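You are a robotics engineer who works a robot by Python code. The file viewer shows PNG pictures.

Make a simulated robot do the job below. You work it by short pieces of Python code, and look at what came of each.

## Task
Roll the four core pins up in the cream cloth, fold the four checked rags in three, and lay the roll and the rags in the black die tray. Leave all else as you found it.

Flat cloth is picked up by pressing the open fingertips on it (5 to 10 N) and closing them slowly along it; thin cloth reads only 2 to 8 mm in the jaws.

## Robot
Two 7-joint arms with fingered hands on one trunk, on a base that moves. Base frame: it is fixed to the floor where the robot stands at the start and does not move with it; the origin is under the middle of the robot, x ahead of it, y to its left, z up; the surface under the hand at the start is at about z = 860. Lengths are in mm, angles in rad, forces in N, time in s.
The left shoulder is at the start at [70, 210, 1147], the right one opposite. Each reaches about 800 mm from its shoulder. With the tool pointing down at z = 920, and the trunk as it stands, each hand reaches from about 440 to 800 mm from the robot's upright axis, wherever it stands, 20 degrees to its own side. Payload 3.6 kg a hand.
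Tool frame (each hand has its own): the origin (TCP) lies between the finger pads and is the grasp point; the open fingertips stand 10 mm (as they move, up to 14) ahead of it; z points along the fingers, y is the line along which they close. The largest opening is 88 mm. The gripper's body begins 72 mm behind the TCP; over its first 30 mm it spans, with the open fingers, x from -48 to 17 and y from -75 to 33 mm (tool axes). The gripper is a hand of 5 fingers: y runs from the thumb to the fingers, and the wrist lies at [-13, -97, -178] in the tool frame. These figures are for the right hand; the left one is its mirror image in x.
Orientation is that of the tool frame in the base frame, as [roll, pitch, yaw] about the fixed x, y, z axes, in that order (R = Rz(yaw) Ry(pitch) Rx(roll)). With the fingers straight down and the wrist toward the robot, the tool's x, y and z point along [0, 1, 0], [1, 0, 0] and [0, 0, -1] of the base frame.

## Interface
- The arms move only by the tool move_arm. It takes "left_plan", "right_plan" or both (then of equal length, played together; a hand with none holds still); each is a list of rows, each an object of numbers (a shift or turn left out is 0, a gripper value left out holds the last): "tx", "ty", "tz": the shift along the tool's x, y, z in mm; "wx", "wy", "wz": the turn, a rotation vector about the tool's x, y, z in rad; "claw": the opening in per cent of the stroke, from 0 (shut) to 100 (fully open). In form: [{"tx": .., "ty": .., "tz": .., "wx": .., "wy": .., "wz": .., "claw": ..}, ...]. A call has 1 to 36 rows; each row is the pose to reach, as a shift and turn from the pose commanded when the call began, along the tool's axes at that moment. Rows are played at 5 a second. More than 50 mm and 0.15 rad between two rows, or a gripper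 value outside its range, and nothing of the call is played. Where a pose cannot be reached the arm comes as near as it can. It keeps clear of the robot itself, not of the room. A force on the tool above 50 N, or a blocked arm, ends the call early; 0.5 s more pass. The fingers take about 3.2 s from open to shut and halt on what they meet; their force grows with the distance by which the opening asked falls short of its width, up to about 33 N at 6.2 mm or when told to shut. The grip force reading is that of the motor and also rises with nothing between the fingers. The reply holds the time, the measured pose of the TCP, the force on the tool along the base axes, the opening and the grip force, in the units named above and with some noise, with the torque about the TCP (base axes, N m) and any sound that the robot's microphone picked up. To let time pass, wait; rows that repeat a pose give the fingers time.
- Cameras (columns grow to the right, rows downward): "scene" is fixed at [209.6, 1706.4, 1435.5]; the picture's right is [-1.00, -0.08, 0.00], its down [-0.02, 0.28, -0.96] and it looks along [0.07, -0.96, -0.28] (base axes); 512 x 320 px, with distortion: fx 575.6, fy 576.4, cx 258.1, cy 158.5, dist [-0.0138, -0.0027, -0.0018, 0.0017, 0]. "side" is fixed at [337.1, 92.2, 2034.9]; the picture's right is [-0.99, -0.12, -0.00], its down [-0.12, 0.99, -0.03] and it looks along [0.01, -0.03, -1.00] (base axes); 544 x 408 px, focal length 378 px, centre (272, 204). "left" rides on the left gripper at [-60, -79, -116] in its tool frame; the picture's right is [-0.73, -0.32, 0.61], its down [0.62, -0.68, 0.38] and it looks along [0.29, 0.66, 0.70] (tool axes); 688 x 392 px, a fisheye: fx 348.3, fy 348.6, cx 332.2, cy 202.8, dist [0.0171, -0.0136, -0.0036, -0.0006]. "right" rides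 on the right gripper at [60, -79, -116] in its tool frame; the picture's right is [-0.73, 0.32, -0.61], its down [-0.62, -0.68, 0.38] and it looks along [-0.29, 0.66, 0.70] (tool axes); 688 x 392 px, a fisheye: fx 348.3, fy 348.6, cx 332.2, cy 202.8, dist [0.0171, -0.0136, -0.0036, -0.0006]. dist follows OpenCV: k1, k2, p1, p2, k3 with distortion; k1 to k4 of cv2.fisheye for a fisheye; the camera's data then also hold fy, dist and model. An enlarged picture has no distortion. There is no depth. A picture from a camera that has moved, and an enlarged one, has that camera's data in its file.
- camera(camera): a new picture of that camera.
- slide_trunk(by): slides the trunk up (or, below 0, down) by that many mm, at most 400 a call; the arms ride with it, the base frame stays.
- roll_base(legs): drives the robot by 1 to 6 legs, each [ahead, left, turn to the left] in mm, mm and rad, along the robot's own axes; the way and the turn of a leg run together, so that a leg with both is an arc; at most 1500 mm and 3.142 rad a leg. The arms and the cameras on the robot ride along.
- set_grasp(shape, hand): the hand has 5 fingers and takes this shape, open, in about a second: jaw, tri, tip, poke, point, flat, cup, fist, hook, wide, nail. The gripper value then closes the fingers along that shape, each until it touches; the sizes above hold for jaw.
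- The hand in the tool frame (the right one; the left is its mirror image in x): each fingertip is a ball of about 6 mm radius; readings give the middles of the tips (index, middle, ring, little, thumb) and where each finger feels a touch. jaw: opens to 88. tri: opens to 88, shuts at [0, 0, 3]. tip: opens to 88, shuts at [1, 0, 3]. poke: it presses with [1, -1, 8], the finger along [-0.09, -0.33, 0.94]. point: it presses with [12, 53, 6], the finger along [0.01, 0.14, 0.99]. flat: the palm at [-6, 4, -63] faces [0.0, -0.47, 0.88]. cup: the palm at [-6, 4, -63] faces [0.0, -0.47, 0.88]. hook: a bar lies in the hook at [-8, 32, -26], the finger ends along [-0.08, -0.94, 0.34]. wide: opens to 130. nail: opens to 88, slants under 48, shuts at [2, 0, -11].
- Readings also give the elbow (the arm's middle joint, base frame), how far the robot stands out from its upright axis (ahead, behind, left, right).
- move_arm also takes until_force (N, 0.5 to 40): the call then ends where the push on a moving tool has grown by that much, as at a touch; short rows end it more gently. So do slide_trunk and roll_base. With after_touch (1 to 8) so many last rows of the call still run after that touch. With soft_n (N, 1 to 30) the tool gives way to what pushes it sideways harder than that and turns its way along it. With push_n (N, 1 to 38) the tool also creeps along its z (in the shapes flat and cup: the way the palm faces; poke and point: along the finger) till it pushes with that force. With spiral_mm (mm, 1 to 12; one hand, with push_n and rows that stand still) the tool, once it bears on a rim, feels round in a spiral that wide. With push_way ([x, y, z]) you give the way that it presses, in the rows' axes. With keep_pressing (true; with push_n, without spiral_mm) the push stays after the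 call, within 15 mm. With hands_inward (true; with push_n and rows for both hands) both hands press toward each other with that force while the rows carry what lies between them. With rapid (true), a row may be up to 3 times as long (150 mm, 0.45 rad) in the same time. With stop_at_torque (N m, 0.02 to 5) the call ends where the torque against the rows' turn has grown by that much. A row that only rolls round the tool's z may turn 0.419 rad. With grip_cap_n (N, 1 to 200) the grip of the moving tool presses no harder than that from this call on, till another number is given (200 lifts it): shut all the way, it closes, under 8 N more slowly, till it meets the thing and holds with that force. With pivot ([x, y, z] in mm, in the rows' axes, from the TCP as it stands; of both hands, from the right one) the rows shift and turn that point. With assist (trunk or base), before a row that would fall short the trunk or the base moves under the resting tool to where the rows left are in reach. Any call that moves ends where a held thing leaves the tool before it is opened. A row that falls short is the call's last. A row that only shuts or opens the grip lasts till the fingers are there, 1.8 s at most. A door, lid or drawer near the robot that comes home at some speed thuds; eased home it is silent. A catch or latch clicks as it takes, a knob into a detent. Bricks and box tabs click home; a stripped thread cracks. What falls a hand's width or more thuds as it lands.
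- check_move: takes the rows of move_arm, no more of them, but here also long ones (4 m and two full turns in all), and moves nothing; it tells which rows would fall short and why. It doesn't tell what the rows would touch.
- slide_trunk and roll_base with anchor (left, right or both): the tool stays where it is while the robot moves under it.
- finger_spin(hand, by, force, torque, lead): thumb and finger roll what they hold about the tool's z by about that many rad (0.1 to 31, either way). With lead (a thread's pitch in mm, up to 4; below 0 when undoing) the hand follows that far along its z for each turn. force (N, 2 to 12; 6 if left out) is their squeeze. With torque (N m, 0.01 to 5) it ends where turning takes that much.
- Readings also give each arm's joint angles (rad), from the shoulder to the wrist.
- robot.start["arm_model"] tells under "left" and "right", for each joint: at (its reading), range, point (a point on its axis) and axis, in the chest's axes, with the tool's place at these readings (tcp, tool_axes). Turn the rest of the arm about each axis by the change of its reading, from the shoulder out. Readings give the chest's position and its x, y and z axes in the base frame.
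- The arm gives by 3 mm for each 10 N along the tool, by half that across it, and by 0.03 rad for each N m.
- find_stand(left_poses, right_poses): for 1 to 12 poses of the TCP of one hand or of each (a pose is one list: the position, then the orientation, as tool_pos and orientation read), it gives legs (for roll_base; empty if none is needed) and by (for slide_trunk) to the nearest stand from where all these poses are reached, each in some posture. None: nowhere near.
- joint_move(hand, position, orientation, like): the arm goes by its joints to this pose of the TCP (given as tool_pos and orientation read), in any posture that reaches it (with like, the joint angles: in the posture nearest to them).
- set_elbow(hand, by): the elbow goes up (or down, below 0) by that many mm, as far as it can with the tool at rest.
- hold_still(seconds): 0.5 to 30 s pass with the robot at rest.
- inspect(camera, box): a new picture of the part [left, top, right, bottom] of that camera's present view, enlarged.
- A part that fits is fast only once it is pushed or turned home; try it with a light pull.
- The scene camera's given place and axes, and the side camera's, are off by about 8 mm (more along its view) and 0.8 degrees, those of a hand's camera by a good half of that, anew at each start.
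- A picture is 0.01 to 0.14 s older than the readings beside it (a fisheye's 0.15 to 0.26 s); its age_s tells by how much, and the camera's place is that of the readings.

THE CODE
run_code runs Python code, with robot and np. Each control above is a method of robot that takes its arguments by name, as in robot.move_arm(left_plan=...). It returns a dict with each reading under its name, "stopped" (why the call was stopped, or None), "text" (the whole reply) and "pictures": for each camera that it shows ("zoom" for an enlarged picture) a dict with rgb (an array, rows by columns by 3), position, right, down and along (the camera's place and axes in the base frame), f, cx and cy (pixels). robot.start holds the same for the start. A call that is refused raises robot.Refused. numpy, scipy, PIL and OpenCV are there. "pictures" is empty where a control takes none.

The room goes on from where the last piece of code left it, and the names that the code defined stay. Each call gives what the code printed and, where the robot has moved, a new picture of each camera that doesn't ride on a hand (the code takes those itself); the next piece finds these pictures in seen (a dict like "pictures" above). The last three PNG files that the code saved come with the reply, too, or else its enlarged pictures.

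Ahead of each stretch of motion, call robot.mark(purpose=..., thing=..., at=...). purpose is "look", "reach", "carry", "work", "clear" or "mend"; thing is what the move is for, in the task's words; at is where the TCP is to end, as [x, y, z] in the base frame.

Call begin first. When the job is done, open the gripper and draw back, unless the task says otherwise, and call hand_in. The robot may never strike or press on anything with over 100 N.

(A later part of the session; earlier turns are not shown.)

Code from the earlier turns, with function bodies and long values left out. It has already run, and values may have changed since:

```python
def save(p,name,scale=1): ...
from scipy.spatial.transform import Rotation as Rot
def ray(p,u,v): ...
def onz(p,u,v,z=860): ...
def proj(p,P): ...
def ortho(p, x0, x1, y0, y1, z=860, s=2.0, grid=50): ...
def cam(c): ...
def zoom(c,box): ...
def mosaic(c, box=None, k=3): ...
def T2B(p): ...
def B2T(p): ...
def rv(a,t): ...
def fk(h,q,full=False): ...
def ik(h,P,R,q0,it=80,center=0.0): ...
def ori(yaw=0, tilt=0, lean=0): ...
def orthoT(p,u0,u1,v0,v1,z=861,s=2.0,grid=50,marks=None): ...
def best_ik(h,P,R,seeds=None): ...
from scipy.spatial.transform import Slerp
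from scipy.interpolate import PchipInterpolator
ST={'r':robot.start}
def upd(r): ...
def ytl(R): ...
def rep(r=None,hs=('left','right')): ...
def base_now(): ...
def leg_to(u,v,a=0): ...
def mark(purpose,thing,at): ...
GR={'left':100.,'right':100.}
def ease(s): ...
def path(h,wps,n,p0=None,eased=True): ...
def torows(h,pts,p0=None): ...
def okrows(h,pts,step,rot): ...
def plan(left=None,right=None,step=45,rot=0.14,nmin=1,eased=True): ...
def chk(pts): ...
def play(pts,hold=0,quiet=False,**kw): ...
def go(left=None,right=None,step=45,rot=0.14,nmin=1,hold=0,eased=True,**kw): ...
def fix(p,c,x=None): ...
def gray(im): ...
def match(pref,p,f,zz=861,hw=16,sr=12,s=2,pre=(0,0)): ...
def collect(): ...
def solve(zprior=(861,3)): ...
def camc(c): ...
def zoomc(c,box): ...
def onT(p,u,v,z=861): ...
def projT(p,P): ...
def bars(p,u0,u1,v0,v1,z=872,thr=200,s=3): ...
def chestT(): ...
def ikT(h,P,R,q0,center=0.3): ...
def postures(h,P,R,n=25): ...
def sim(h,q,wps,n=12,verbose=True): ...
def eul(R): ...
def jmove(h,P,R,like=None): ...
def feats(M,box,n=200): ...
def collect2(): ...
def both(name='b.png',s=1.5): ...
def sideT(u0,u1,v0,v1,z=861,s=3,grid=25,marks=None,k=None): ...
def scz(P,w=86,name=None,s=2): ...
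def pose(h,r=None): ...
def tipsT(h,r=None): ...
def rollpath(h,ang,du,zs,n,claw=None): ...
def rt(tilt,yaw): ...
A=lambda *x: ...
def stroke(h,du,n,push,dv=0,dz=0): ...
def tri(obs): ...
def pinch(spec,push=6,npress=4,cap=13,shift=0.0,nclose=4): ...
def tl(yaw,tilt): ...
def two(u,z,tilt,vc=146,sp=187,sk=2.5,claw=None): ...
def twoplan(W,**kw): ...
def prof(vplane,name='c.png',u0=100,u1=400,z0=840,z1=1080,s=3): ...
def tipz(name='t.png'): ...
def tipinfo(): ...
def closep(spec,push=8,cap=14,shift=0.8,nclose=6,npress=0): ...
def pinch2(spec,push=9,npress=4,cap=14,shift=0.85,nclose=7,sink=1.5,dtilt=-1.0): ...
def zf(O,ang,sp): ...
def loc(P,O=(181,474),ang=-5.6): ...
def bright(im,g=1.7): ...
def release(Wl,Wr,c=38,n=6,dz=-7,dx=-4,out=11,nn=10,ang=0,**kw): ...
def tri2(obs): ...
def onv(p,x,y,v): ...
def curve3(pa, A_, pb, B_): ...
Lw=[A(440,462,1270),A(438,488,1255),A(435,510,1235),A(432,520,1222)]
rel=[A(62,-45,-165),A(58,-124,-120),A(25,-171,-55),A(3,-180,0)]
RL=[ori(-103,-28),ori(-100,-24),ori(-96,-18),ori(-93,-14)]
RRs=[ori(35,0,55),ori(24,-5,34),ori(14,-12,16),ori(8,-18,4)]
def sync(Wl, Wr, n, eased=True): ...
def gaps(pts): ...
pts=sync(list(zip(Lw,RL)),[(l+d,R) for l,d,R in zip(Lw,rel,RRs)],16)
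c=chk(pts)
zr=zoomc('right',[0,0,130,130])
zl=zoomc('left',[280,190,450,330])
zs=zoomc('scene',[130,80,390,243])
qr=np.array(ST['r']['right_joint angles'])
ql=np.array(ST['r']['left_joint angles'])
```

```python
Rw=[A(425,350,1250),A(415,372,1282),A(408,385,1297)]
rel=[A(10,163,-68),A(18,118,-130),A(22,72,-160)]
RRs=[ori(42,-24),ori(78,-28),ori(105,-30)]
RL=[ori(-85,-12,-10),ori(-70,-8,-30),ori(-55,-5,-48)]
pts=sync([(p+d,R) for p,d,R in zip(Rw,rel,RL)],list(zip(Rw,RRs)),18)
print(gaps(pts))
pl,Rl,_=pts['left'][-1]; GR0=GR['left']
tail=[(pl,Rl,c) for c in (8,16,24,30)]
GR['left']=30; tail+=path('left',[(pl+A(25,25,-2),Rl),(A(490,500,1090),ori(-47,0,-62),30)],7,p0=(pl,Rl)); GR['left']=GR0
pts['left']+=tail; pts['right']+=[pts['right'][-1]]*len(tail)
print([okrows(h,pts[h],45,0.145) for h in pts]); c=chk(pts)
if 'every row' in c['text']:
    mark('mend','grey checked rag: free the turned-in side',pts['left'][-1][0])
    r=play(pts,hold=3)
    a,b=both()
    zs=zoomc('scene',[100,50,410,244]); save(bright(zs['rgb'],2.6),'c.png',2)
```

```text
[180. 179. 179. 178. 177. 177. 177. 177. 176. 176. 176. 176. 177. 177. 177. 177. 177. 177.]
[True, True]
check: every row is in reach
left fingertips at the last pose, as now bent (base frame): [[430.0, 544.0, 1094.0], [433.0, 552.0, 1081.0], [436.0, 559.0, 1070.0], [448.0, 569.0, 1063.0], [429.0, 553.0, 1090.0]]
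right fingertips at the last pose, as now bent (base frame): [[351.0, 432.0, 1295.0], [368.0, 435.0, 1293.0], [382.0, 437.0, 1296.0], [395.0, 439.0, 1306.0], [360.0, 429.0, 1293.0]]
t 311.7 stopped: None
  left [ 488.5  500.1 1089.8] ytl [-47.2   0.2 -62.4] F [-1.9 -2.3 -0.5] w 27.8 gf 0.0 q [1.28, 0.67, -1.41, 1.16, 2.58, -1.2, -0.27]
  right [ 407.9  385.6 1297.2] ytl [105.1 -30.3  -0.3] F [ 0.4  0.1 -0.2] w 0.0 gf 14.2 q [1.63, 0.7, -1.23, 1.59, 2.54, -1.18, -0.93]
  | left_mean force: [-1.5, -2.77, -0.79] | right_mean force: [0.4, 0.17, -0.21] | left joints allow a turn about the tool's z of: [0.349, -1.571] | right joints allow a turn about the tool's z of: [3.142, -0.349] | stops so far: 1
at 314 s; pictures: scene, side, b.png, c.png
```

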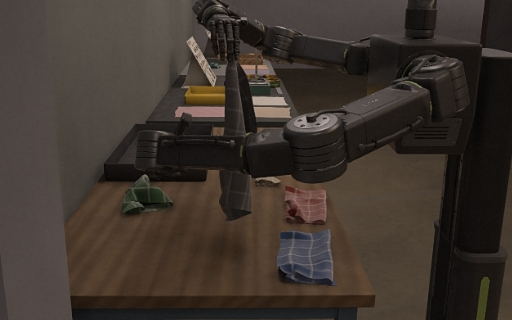

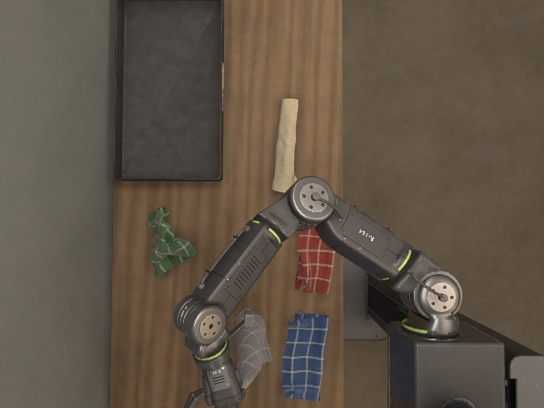

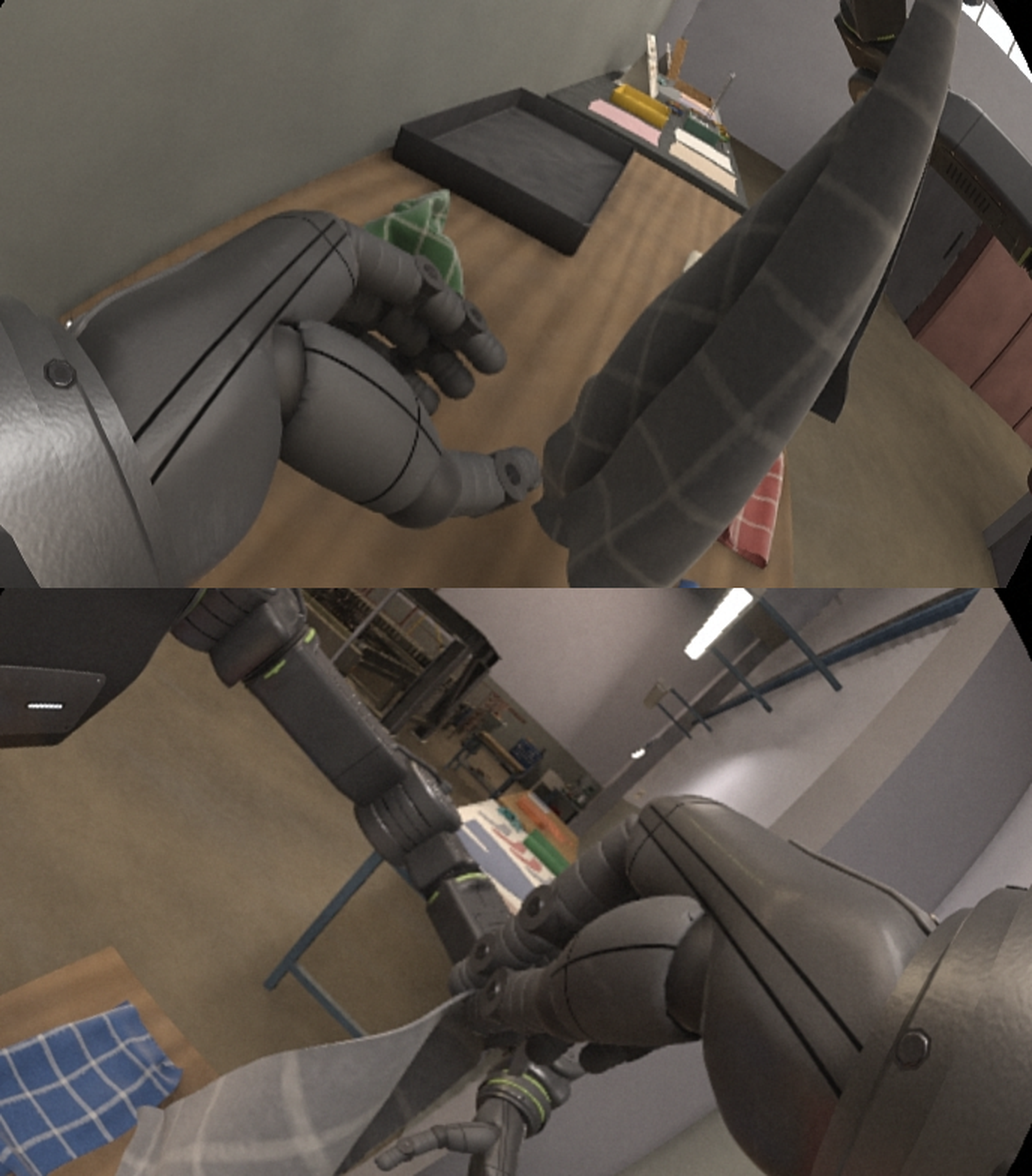

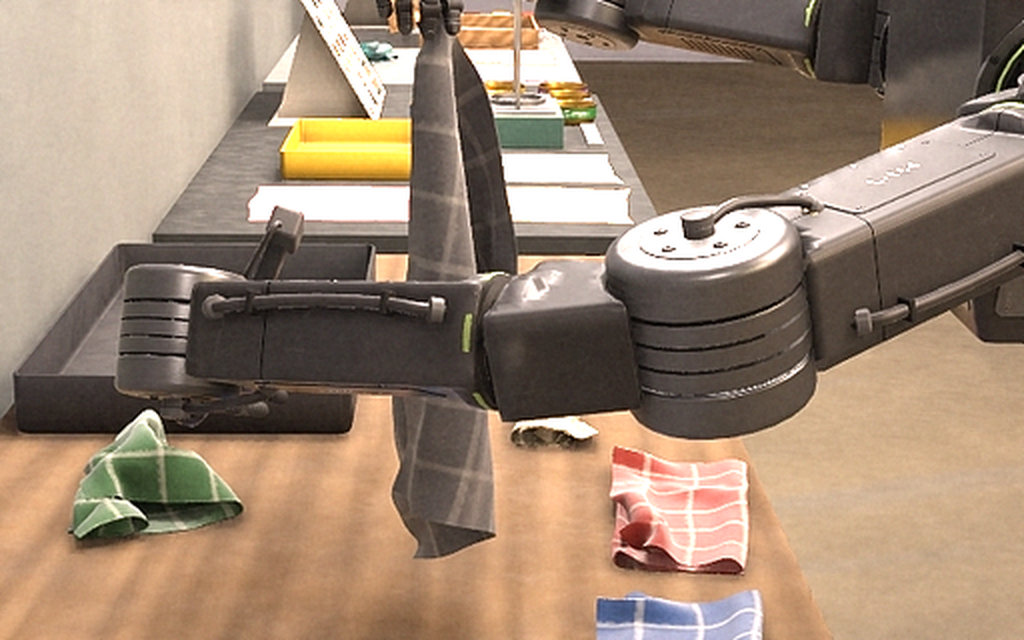

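```python
zl=zoomc('left',[490,190,630,330]); zr=zoomc('right',[30,270,230,392]); zt=zoomc('side',[205,305,295,400])
save(bright(zl['rgb'],2.2),'t.png',1.5); save(bright(zr['rgb'],1.6),'d.png',1.5); save(bright(zt['rgb'],1.7),'s.png',1.5)
T=tri2([(a,(836/1.5,421/1.5)),(b,(140/1.5,(1107-588)/1.5))])
```

```text
[ 335.4  398.3 1095.8] [[-3.9, -1.8], [-0.8, -4.2]]
at 317 s; pictures: t.png, d.png, s.png
```

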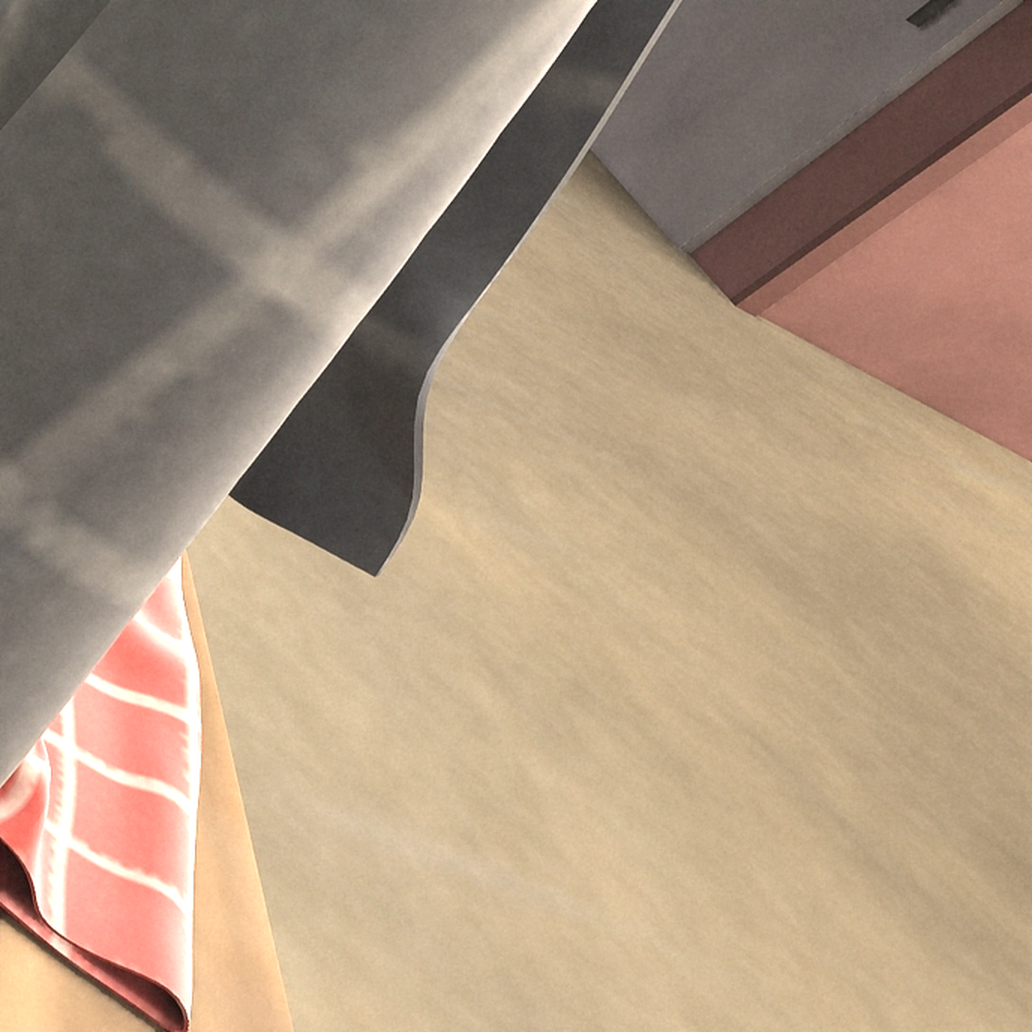

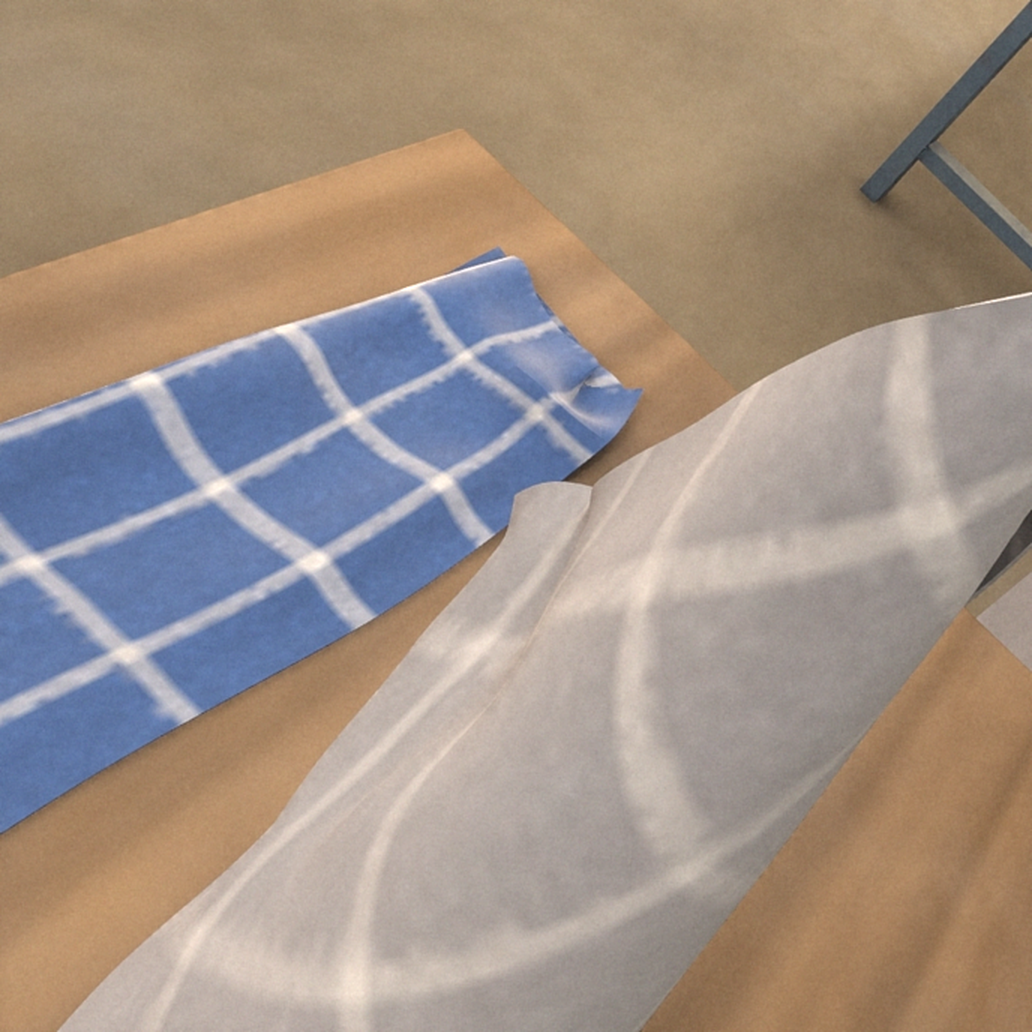

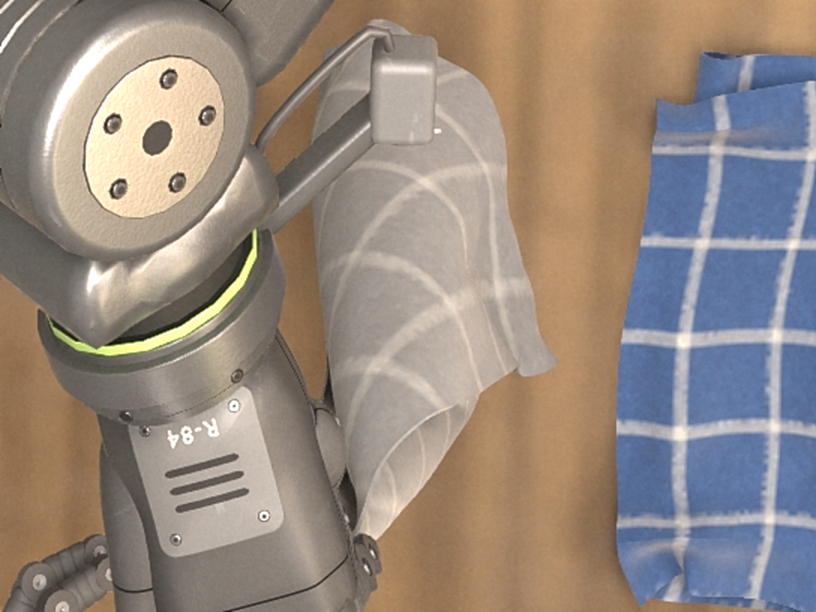

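```python
T=tri2([(zl,(376/1.5,576/1.5)),(zr,(515/1.5,493/1.5)),(zt,(556/1.5,368/1.5))])
print('bottom edge (L)'); curve3(zl,np.array([(305,537),(232,496)])/1.5,zt,np.array([(556,368),(540,335),(527,275),(508,225),(505,140)])/1.5)
print('bottom edge (L) 2'); curve3(zt,np.array([(540,335),(527,275),(508,225)])/1.5,zr,np.array([(515,493),(508,530),(420,645),(280,820)])/1.5)
print('S edge'); curve3(zl,np.array([(420,490),(425,400),(460,325),(560,185),(675,10)])/1.5,zt,np.array([(556,368),(540,376),(520,375),(515,372),(478,398),(440,450),(372,535)])/1.5)
print('S edge 2'); curve3(zl,np.array([(420,490),(425,400),(460,325),(560,185),(675,10)])/1.5,zr,np.array([(515,493),(555,481),(592,486),(600,478),(640,453),(755,385),(880,325),(1030,295)])/1.5)
```

```text
[ 337.4  405.7 1094.9] [[-10.8, -2.4], [8.1, -12.6], [-0.0, -5.3]]
bottom edge (L)
[ 342.6  399.1 1092. ] 0.1
[ 346.8  385.3 1084.6] 0.1
bottom edge (L) 2
[ 343.6  391.9 1106.6] 0.0
[ 348.8  393.2 1036.6] 0.4
[ 356.3  363.9 1065.7] 0.1
S edge
[ 341.5  404.4 1111.2] 0.1
[ 349.6  400.9 1122.4] 0.1
[ 352.   396.1 1133.1] 0.1
[ 353.9  388.4 1154.8] 0.1
[ 358.6  382.3 1180. ] 0.1
S edge 2
[ 355.1  423.5 1119.8] 0.1
[ 353.9  407.5 1125. ] 0.0
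[ 355.   400.8 1134.6] 0.1
[ 359.5  397.8 1156.9] 0.1
[ 364.1  392.  1181. ] 0.0
at 317 s; pictures: none, as the robot has not moved
```

```python
RLg=ori(-18,0,-65)
pts=plan(left=[(A(488,522,1140),RLg,26)],right=[(A(500,372,1297),ori(62,-30))],step=14,rot=0.075,nmin=10); print(len(pts['left'])); c=chk(pts)
if 'every row' in c['text']:
    mark('reach','grey checked rag: second corner',A(488,522,1140))
    r=play(pts,hold=3)
    a,b=both()
    zs=zoomc('scene',[100,50,410,244]); save(bright(zs['rgb'],2.6),'c.png',2)
```

```text
13
check: every row is in reach
left fingertips at the last pose, as now bent (base frame): [[442.0, 566.0, 1143.0], [444.0, 572.0, 1130.0], [446.0, 580.0, 1119.0], [449.0, 594.0, 1112.0], [404.0, 577.0, 1139.0]]
right fingertips at the last pose, as now bent (base frame): [[447.0, 435.0, 1295.0], [463.0, 427.0, 1294.0], [474.0, 418.0, 1296.0], [485.0, 410.0, 1305.0], [454.0, 427.0, 1293.0]]
t 320.3 stopped: None
  left [ 487.8  521.6 1139.6] ytl [-17.7  -0.2 -65. ] F [-1.3 -4.  -3.4] w 23.7 gf 0.0 q [1.25, 1.02, -1.34, 1.72, 2.37, -0.59, 0.23]
  right [ 500.   372.1 1296.9] ytl [ 62.2 -30.    0. ] F [-0.4 -0.1  1.2] w 0.0 gf 13.8 q [1.89, 0.82, -1.57, 1.75, 2.04, -0.6, -0.23]
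  | left_mean force: [-0.83, -3.89, -2.94] | right_mean force: [0.04, -0.11, 0.83] | left joints allow a turn about the tool's z of: [1.222, -1.745] | right joints allow a turn about the tool's z of: [0.175, -1.047] | stops so far: 1
at 322 s; pictures: scene, side, b.png, c.png
```

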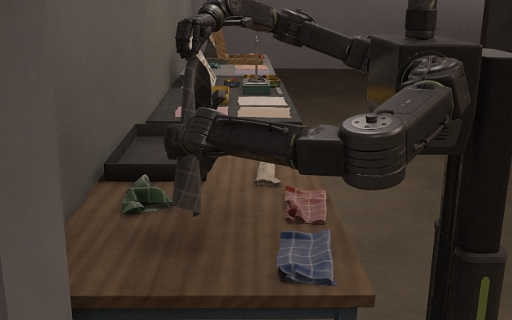

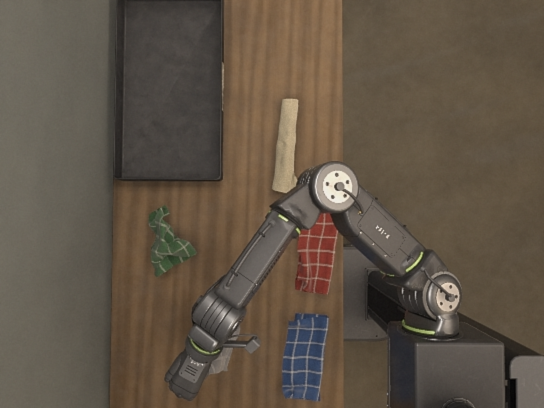

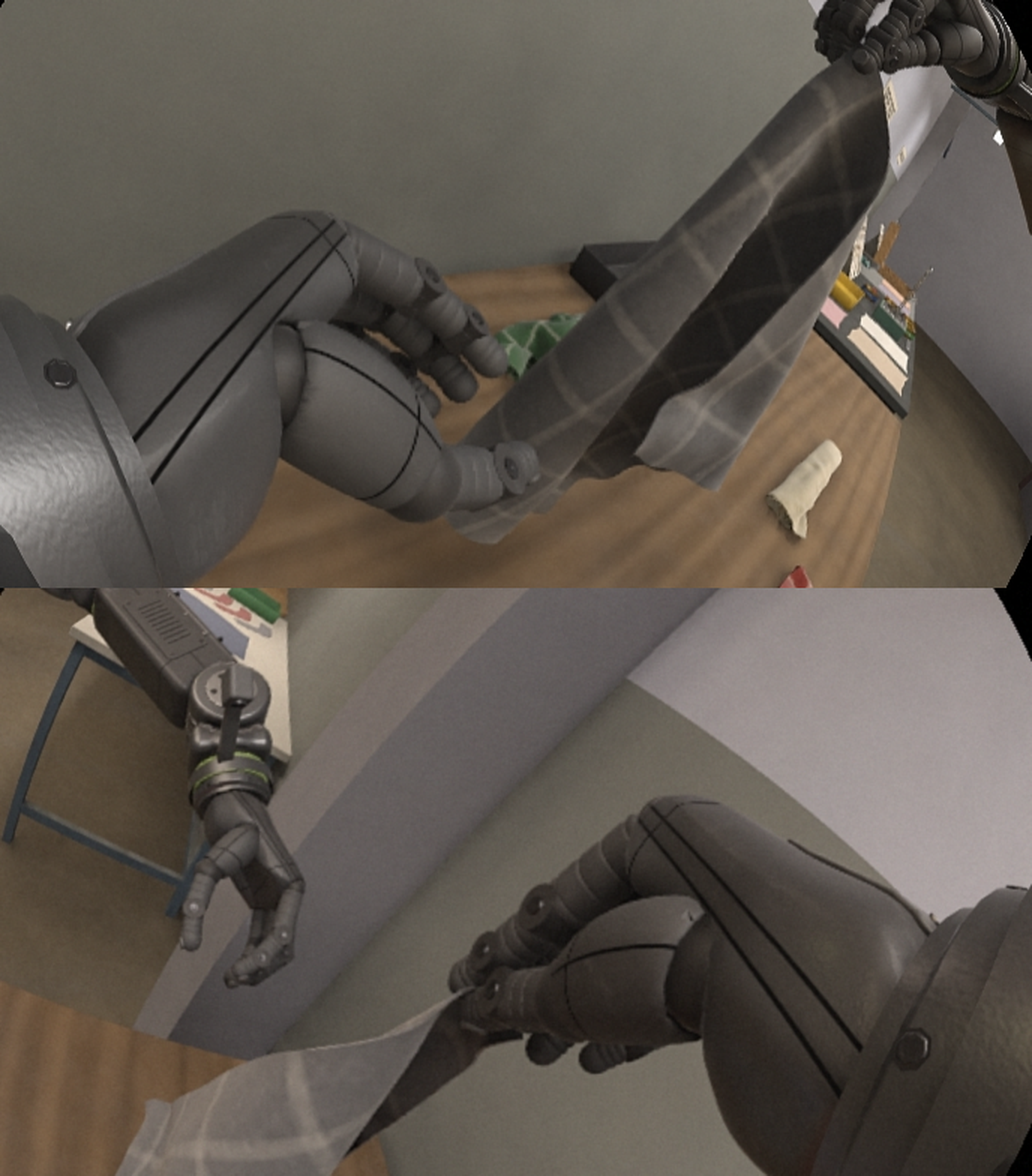

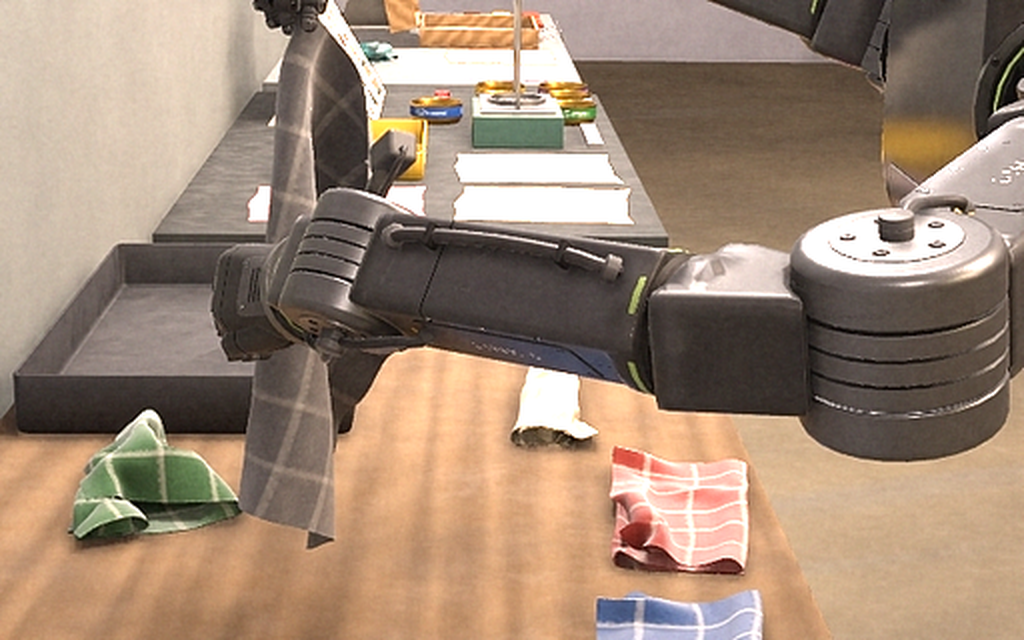

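```python
zl=zoomc('left',[385,210,525,350]); zr=zoomc('right',[60,290,190,392])
save(bright(zl['rgb'],2.2),'t.png',1.5); save(bright(zr['rgb'],1.8),'d.png',1.5)
T=tri2([(a,(636/1.5,455/1.5)),(b,(146/1.5,(1103-588)/1.5))])
print(A(500,372,0)+rv([0,0,1],np.radians(-43))@A(337-408,404-385.6,1094))
```

```text
[ 457.9  427.9 1099.4] [[0.3, 0.5], [0.5, 0.1]]
[ 460.6  433.9 1094. ]
at 322 s; pictures: t.png, d.png
```

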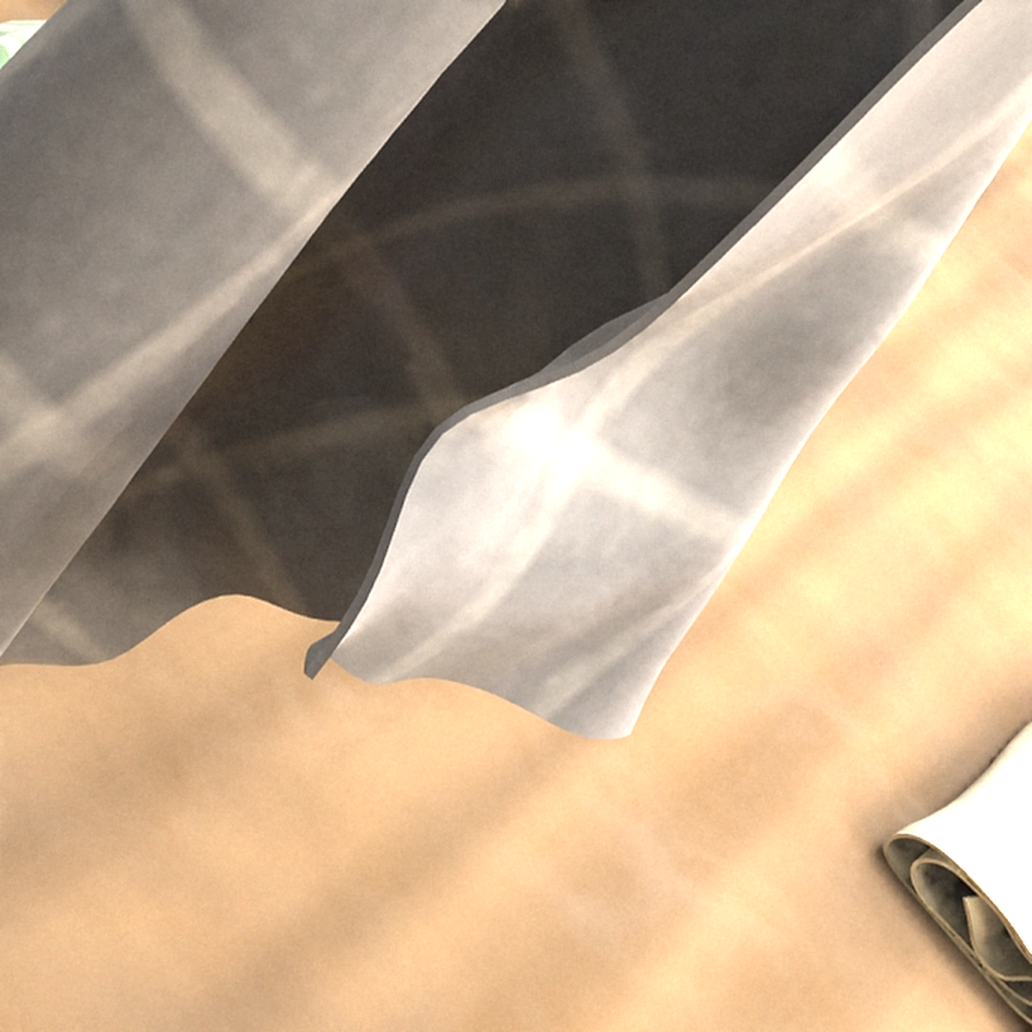

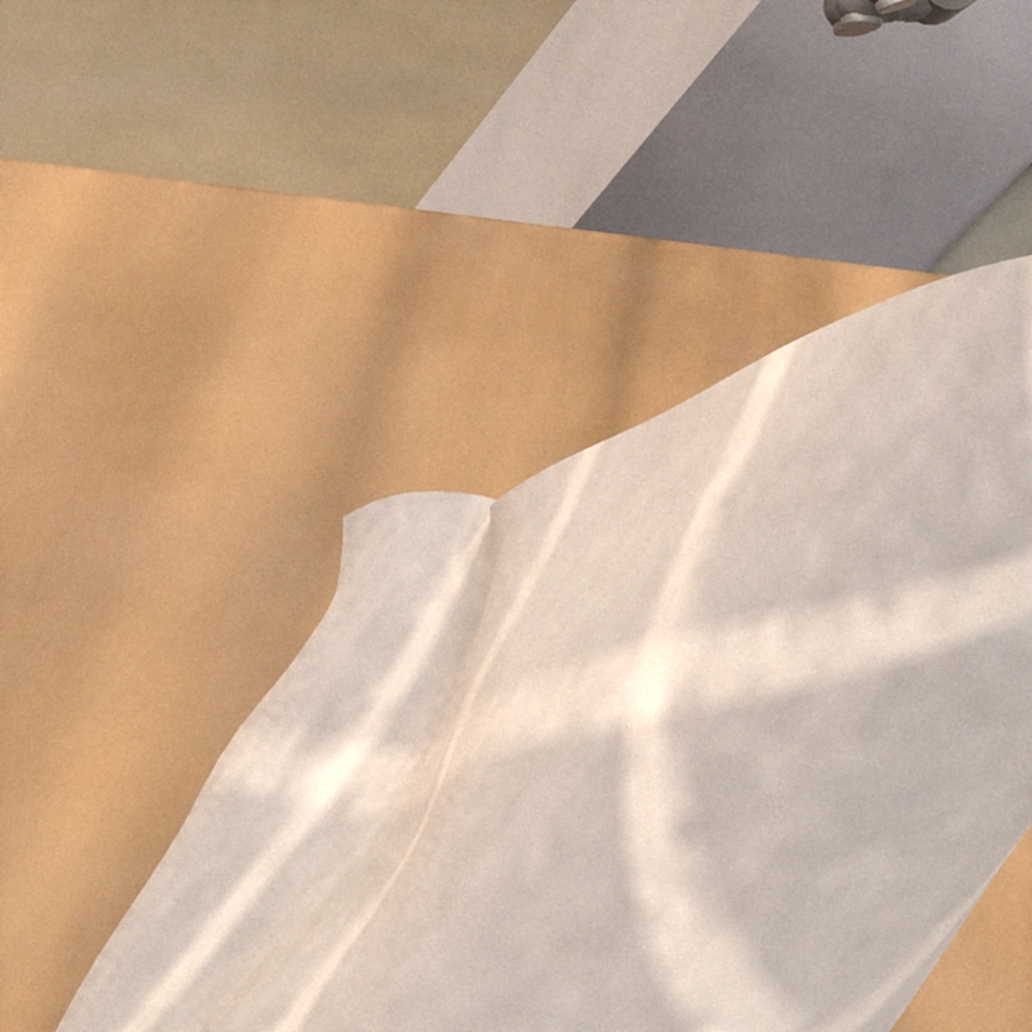

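```python
T=tri2([(zl,(312/1.5,678/1.5)),(zr,(343/1.5,516/1.5))])
Ls=tri2([(zl,(392/1.5,680/1.5)),(zr,(226/1.5,752/1.5))])
Ss=tri2([(zl,(500/1.5,398/1.5)),(zr,(490/1.5,500/1.5))])
Xs=tri2([(zl,(570/1.5,450/1.5)),(zr,(335/1.5,780/1.5))])
curve3(zl,np.array([(345,630),(385,545),(430,440)])/1.5,zr,np.array([(343,516),(380,498),(430,490),(490,500)])/1.5)
n=np.cross(Ss-T,Ls-T); n/=np.linalg.norm(n); print(n,np.degrees(np.arctan2(n[1],n[0])),(Ls-T),(Ss-T))
```

```text
[ 448.7  424.4 1095.9] [[-1.0, -1.8], [-1.6, 0.1]]
[ 444.8  398.8 1085.4] [[-2.8, -4.7], [-5.8, 0.5]]
[ 456.6  409.2 1129.2] [[1.3, 2.2], [2.7, -0.1]]
[ 450.1  382.3 1115.9] [[0.2, 0.3], [0.8, -0.0]]
[ 449.8  422.7 1102.4] 0.1
[ 453.5  419.6 1111.9] 0.2
[ 458.5  413.2 1121.6] 0.3
[ 1.  -0.  -0.2] -2.694975353434735 [ -3.9 -25.5 -10.5] [  7.9 -15.2  33.3]
at 322 s; pictures: none, as the robot has not moved
```

```python
RLg=ori(-10,3,-67); Ld=(Ls-T)/np.linalg.norm(Ls-T); Sd=(Ss-T)/np.linalg.norm(Ss-T)
M=T+15*Ld+15*Sd; PT=M-3*RLg[:,2]
pts=plan(left=[(PT-55*RLg[:,2],RLg,28),(PT,RLg,26)],step=20)
pts['left']+=[(PT,RLg,c) for c in (18,9,0)]
c=chk(pts)
if 'every row' in c['text']:
    mark('reach','grey checked rag: second corner',PT)
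    r=play(pts,hold=3,grip_cap_n=14)
    zl=zoomc('left',[270,170,470,360]); save(bright(zl['rgb'],2.0),'t.png',1.5)
    a,b=both(); print(np.linalg.norm(pose('left')[0]-pose('right')[0]))
```

```text
check: every row is in reach
left fingertips at the last pose, as now bent (base frame): [[417.0, 451.0, 1108.0], [417.0, 457.0, 1095.0], [417.0, 465.0, 1083.0], [419.0, 479.0, 1075.0], [382.0, 456.0, 1105.0]]
t 327.4 stopped: None
  left [ 450.3  407.8 1104.7] ytl [-10.2   3.3 -66.9] F [-0.2 -3.5 -2.9] w 0.0 gf 13.9 q [1.84, 0.74, -2.24, 1.98, 2.06, 0.18, 0.91]
  | left_mean force: [-0.2, -3.68, -2.89] | right_mean force: [-0.24, 0.07, 0.87] | left joints allow a turn about the tool's z of: [0.175, -2.269] | stops so far: 1
201.86022391744237
at 330 s; pictures: scene, side, t.png, b.png
```

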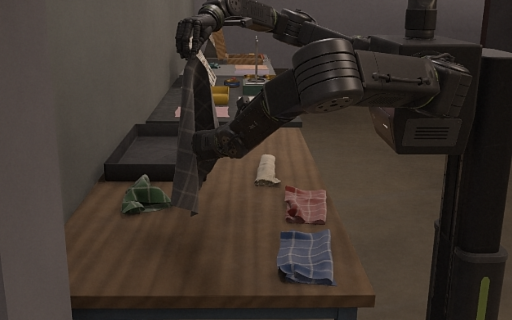

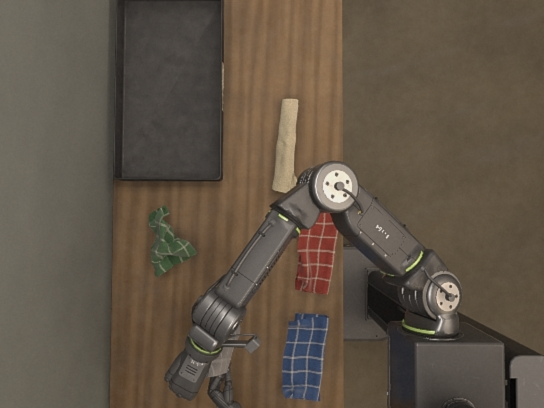

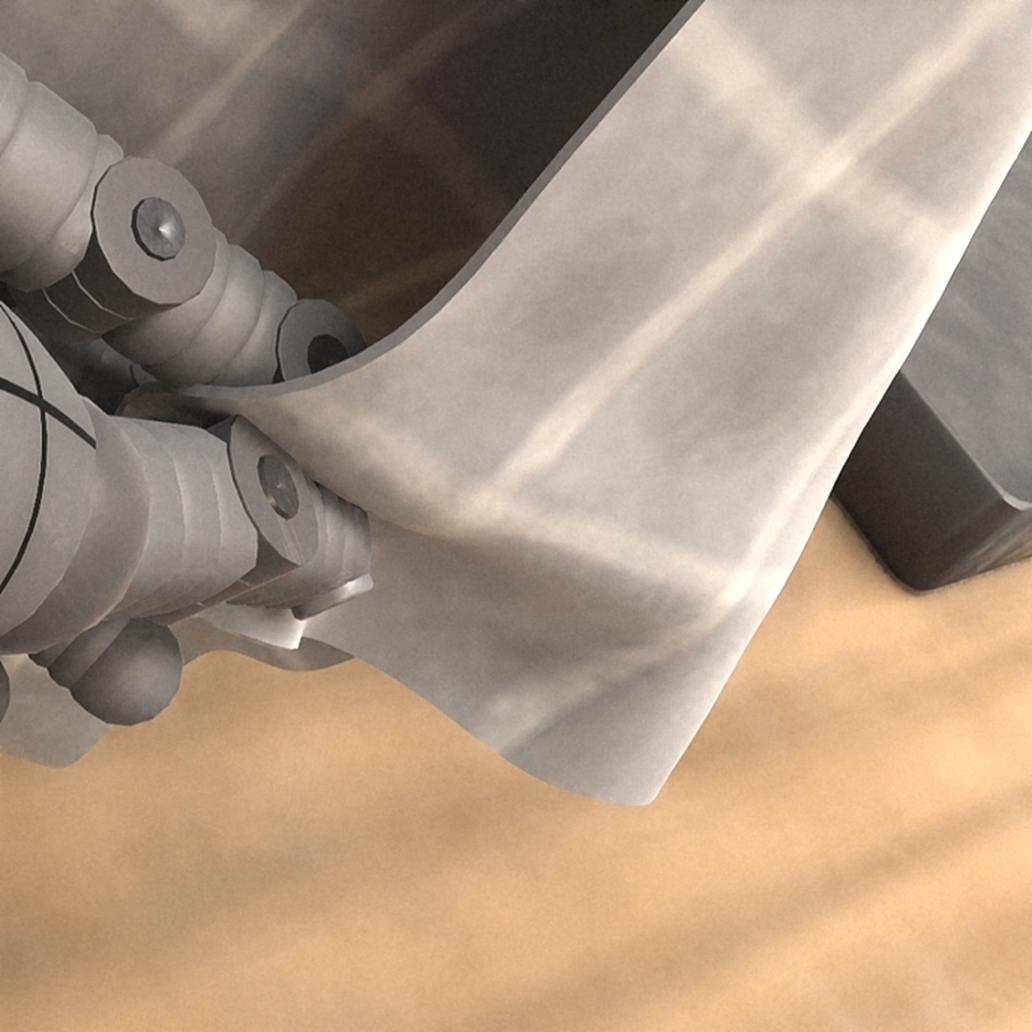

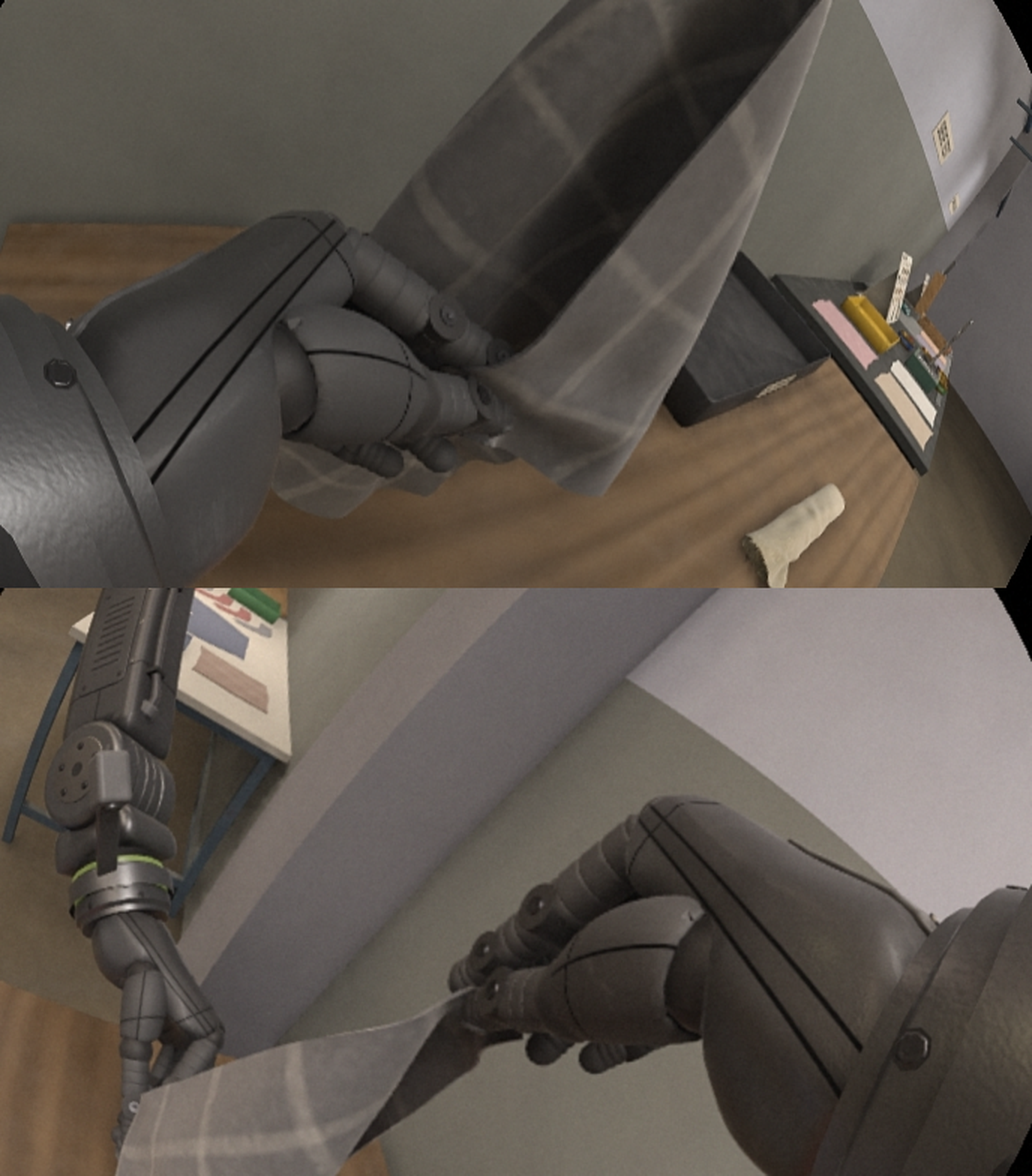

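```python
Rw=[A(470,350,1275),A(430,328,1245),A(395,315,1220)]
rel=[A(-40,110,-165),A(-18,185,-95),A(0,218,0)]
RRs=[ori(42,-27),ori(20,-22),ori(4,-16)]
RL=[ori(-9,-2,-48),ori(-7,-9,-25),ori(-4,-16,0)]
pts=sync([(p+d,R) for p,d,R in zip(Rw,rel,RL)],list(zip(Rw,RRs)),16)
print(gaps(pts),[okrows(h,pts[h],45,0.145) for h in pts]); c=chk(pts)
```

```text
[201. 200. 200. 201. 202. 204. 205. 206. 208. 209. 210. 212. 214. 216. 217. 218.] [True, True]
check: left hand would fall short: row 6, 7, 8, 9, 10, 11, 12, 13, 14, 15, 16 (row 6: joint 3, 5 at its end (1 is at the shoulder); short by 6.0 mm and 0.035 rad; another posture of the arm reaches the last pose; with assist the robot looks for a place from which the rows are in reach)
left fingertips at the last pose, as now bent (base frame): [[334.0, 565.0, 1217.0], [335.0, 586.0, 1217.0], [327.0, 598.0, 1220.0], [325.0, 611.0, 1230.0], [331.0, 576.0, 1218.0]]
right fingertips at the last pose, as now bent (base frame): [[359.0, 368.0, 1217.0], [359.0, 350.0, 1217.0], [358.0, 336.0, 1220.0], [359.0, 323.0, 1230.0], [355.0, 359.0, 1217.0]]
at 332 s; pictures: scene, side
```

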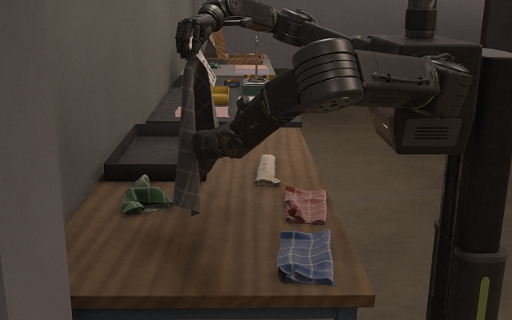

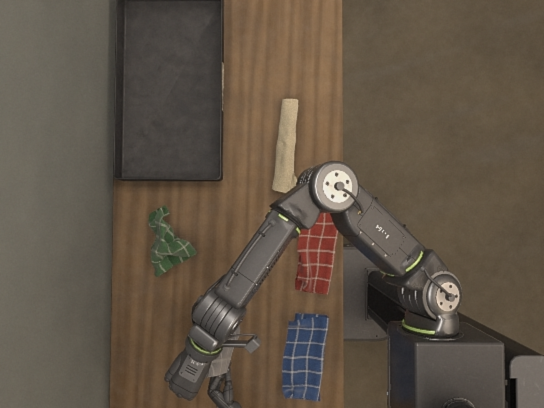

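```python
print(ST['r']['left_elbow'])
pl,Rl=pose('left'); q=np.array(ST['r']['left_joint angles']); c0,A0=chestT()
def jac(h,q):
    p,R=fk(h,q); J=np.zeros((6,7))
    for i in range(7):
        d=np.zeros(7); d[i]=1e-5; p2,R2=fk(h,q+d); J[:3,i]=(p2-p)/1e-5/300; J[3:,i]=Rot.from_matrix(R2@R.T).as_rotvec()/1e-5
    return J
def nullwalk(h,q,sign,n=14,step=0.12):
    P,R=fk(h,q); prev=None; c0,A0=chestT()
    for k in range(n):
        nv=np.linalg.svd(jac(h,q))[2][-1]
        if prev is None: nv=nv*np.sign(fk(h,q+0.01*nv,True)[2][3][2]-fk(h,q,True)[2][3][2])*sign
        elif nv@prev<0: nv=-nv
        prev=nv; q=q+step*nv
        for _ in range(3):
            p,Rn=fk(h,q); q=q+np.linalg.pinv(jac(h,q))@np.concatenate([(P-p)/300,Rot.from_matrix(R@Rn.T).as_rotvec()])
        if k%2: print(np.round(q,2).tolist(),np.round(c0+A0@fk(h,q,True)[2][3]))
    return q
nullwalk('left',q,-1,n=18)
```

```text
[163.0, 836.0, 1314.0]
[1.78, 0.77, -2.16, 1.98, 2.2, 0.14, 0.74] [ 258.  817. 1302.]
[1.74, 0.79, -2.11, 1.98, 2.35, 0.12, 0.57] [ 256.  821. 1294.]
[1.71, 0.8, -2.08, 1.98, 2.5, 0.1, 0.39] [ 254.  823. 1288.]
[1.69, 0.81, -2.05, 1.98, 2.67, 0.09, 0.22] [ 253.  825. 1283.]
[1.67, 0.82, -2.02, 1.98, 2.83, 0.08, 0.05] [ 252.  826. 1279.]
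[1.65, 0.82, -2.0, 1.98, 2.99, 0.08, -0.13] [ 251.  827. 1275.]
[1.64, 0.83, -1.98, 1.98, 3.16, 0.08, -0.3] [ 250.  828. 1272.]
[1.62, 0.83, -1.95, 1.98, 3.32, 0.08, -0.47] [ 249.  829. 1268.]
[1.6, 0.84, -1.93, 1.98, 3.48, 0.08, -0.64] [ 248.  830. 1264.]
at 332 s; pictures: none, as the robot has not moved
```

```python
def tryv(RL,rel,n=18):
    pts=sync([(p+d,R) for p,d,R in zip(Rw,rel,RL)],list(zip(Rw,RRs)),n)
    t=robot.check_move(**{h+'_plan':torows(h,p) for h,p in pts.items()})['text'].split('\n')[0]
    print(gaps(pts).max(),[okrows(h,pts[h],45,0.145) for h in pts],t[:150]); return pts,t
Rw=[A(480,350,1280),A(440,328,1245),A(400,315,1220)]
rel=[A(-25,95,-175),A(-12,180,-105),A(0,218,0)]
for y1,l1,y2,y3 in [(-25,-60,-22,-8),(-32,-60,-28,-10),(-40,-58,-32,-12),(-32,-68,-30,-12),(-35,-50,-30,-15)]:
    pts,t=tryv([ori(y1,0,l1),ori(y2,-8,-30),ori(y3,-16,0)],rel)
```

```text
218.0 [True, True] every row is in reach
218.0 [True, True] every row is in reach
218.0 [True, True] every row is in reach
218.0 [True, True] every row is in reach
218.0 [True, True] every row is in reach
at 332 s; pictures: scene, side
```

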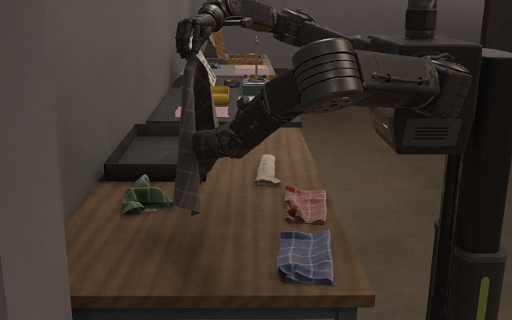

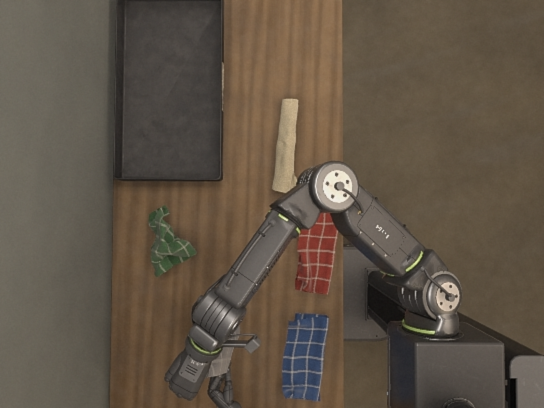

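```python
pts,t=tryv([ori(-30,0,-60),ori(-24,-8,-30),ori(-6,-16,0)],rel)
if 'every row' in t:
    mark('work','grey checked rag: open it out between both hands',Rw[-1]+rel[-1])
    r=play(pts,hold=2)
    a,b=both()
    zs=zoomc('scene',[100,50,410,244]); save(bright(zs['rgb'],2.6),'c.png',2)
```

```text
218.0 [True, True] every row is in reach
t 336.2 stopped: None
  left [ 399.4  533.1 1219.7] ytl [ -5.9 -16.2   0.1] F [ 0.1 -1.2 -1.3] w 0.0 gf 14.1 q [2.05, 0.92, -1.67, 2.44, 1.05, -1.41, 1.49]
  right [ 399.6  314.7 1220.5] ytl [  3.9 -16.   -0.5] F [0.4 0.6 0.1] w 0.0 gf 14.1 q [2.38, 0.73, -2.0, 2.4, 1.11, -1.25, 1.71]
  | left_mean force: [0.06, -0.7, -1.33] | right_mean force: [0.47, 0.48, -0.1] | left joints allow a turn about the tool's z of: [2.793, -2.094] | right joints allow a turn about the tool's z of: [2.094, -2.793] | stops so far: 1
at 337 s; pictures: scene, side, b.png, c.png
```

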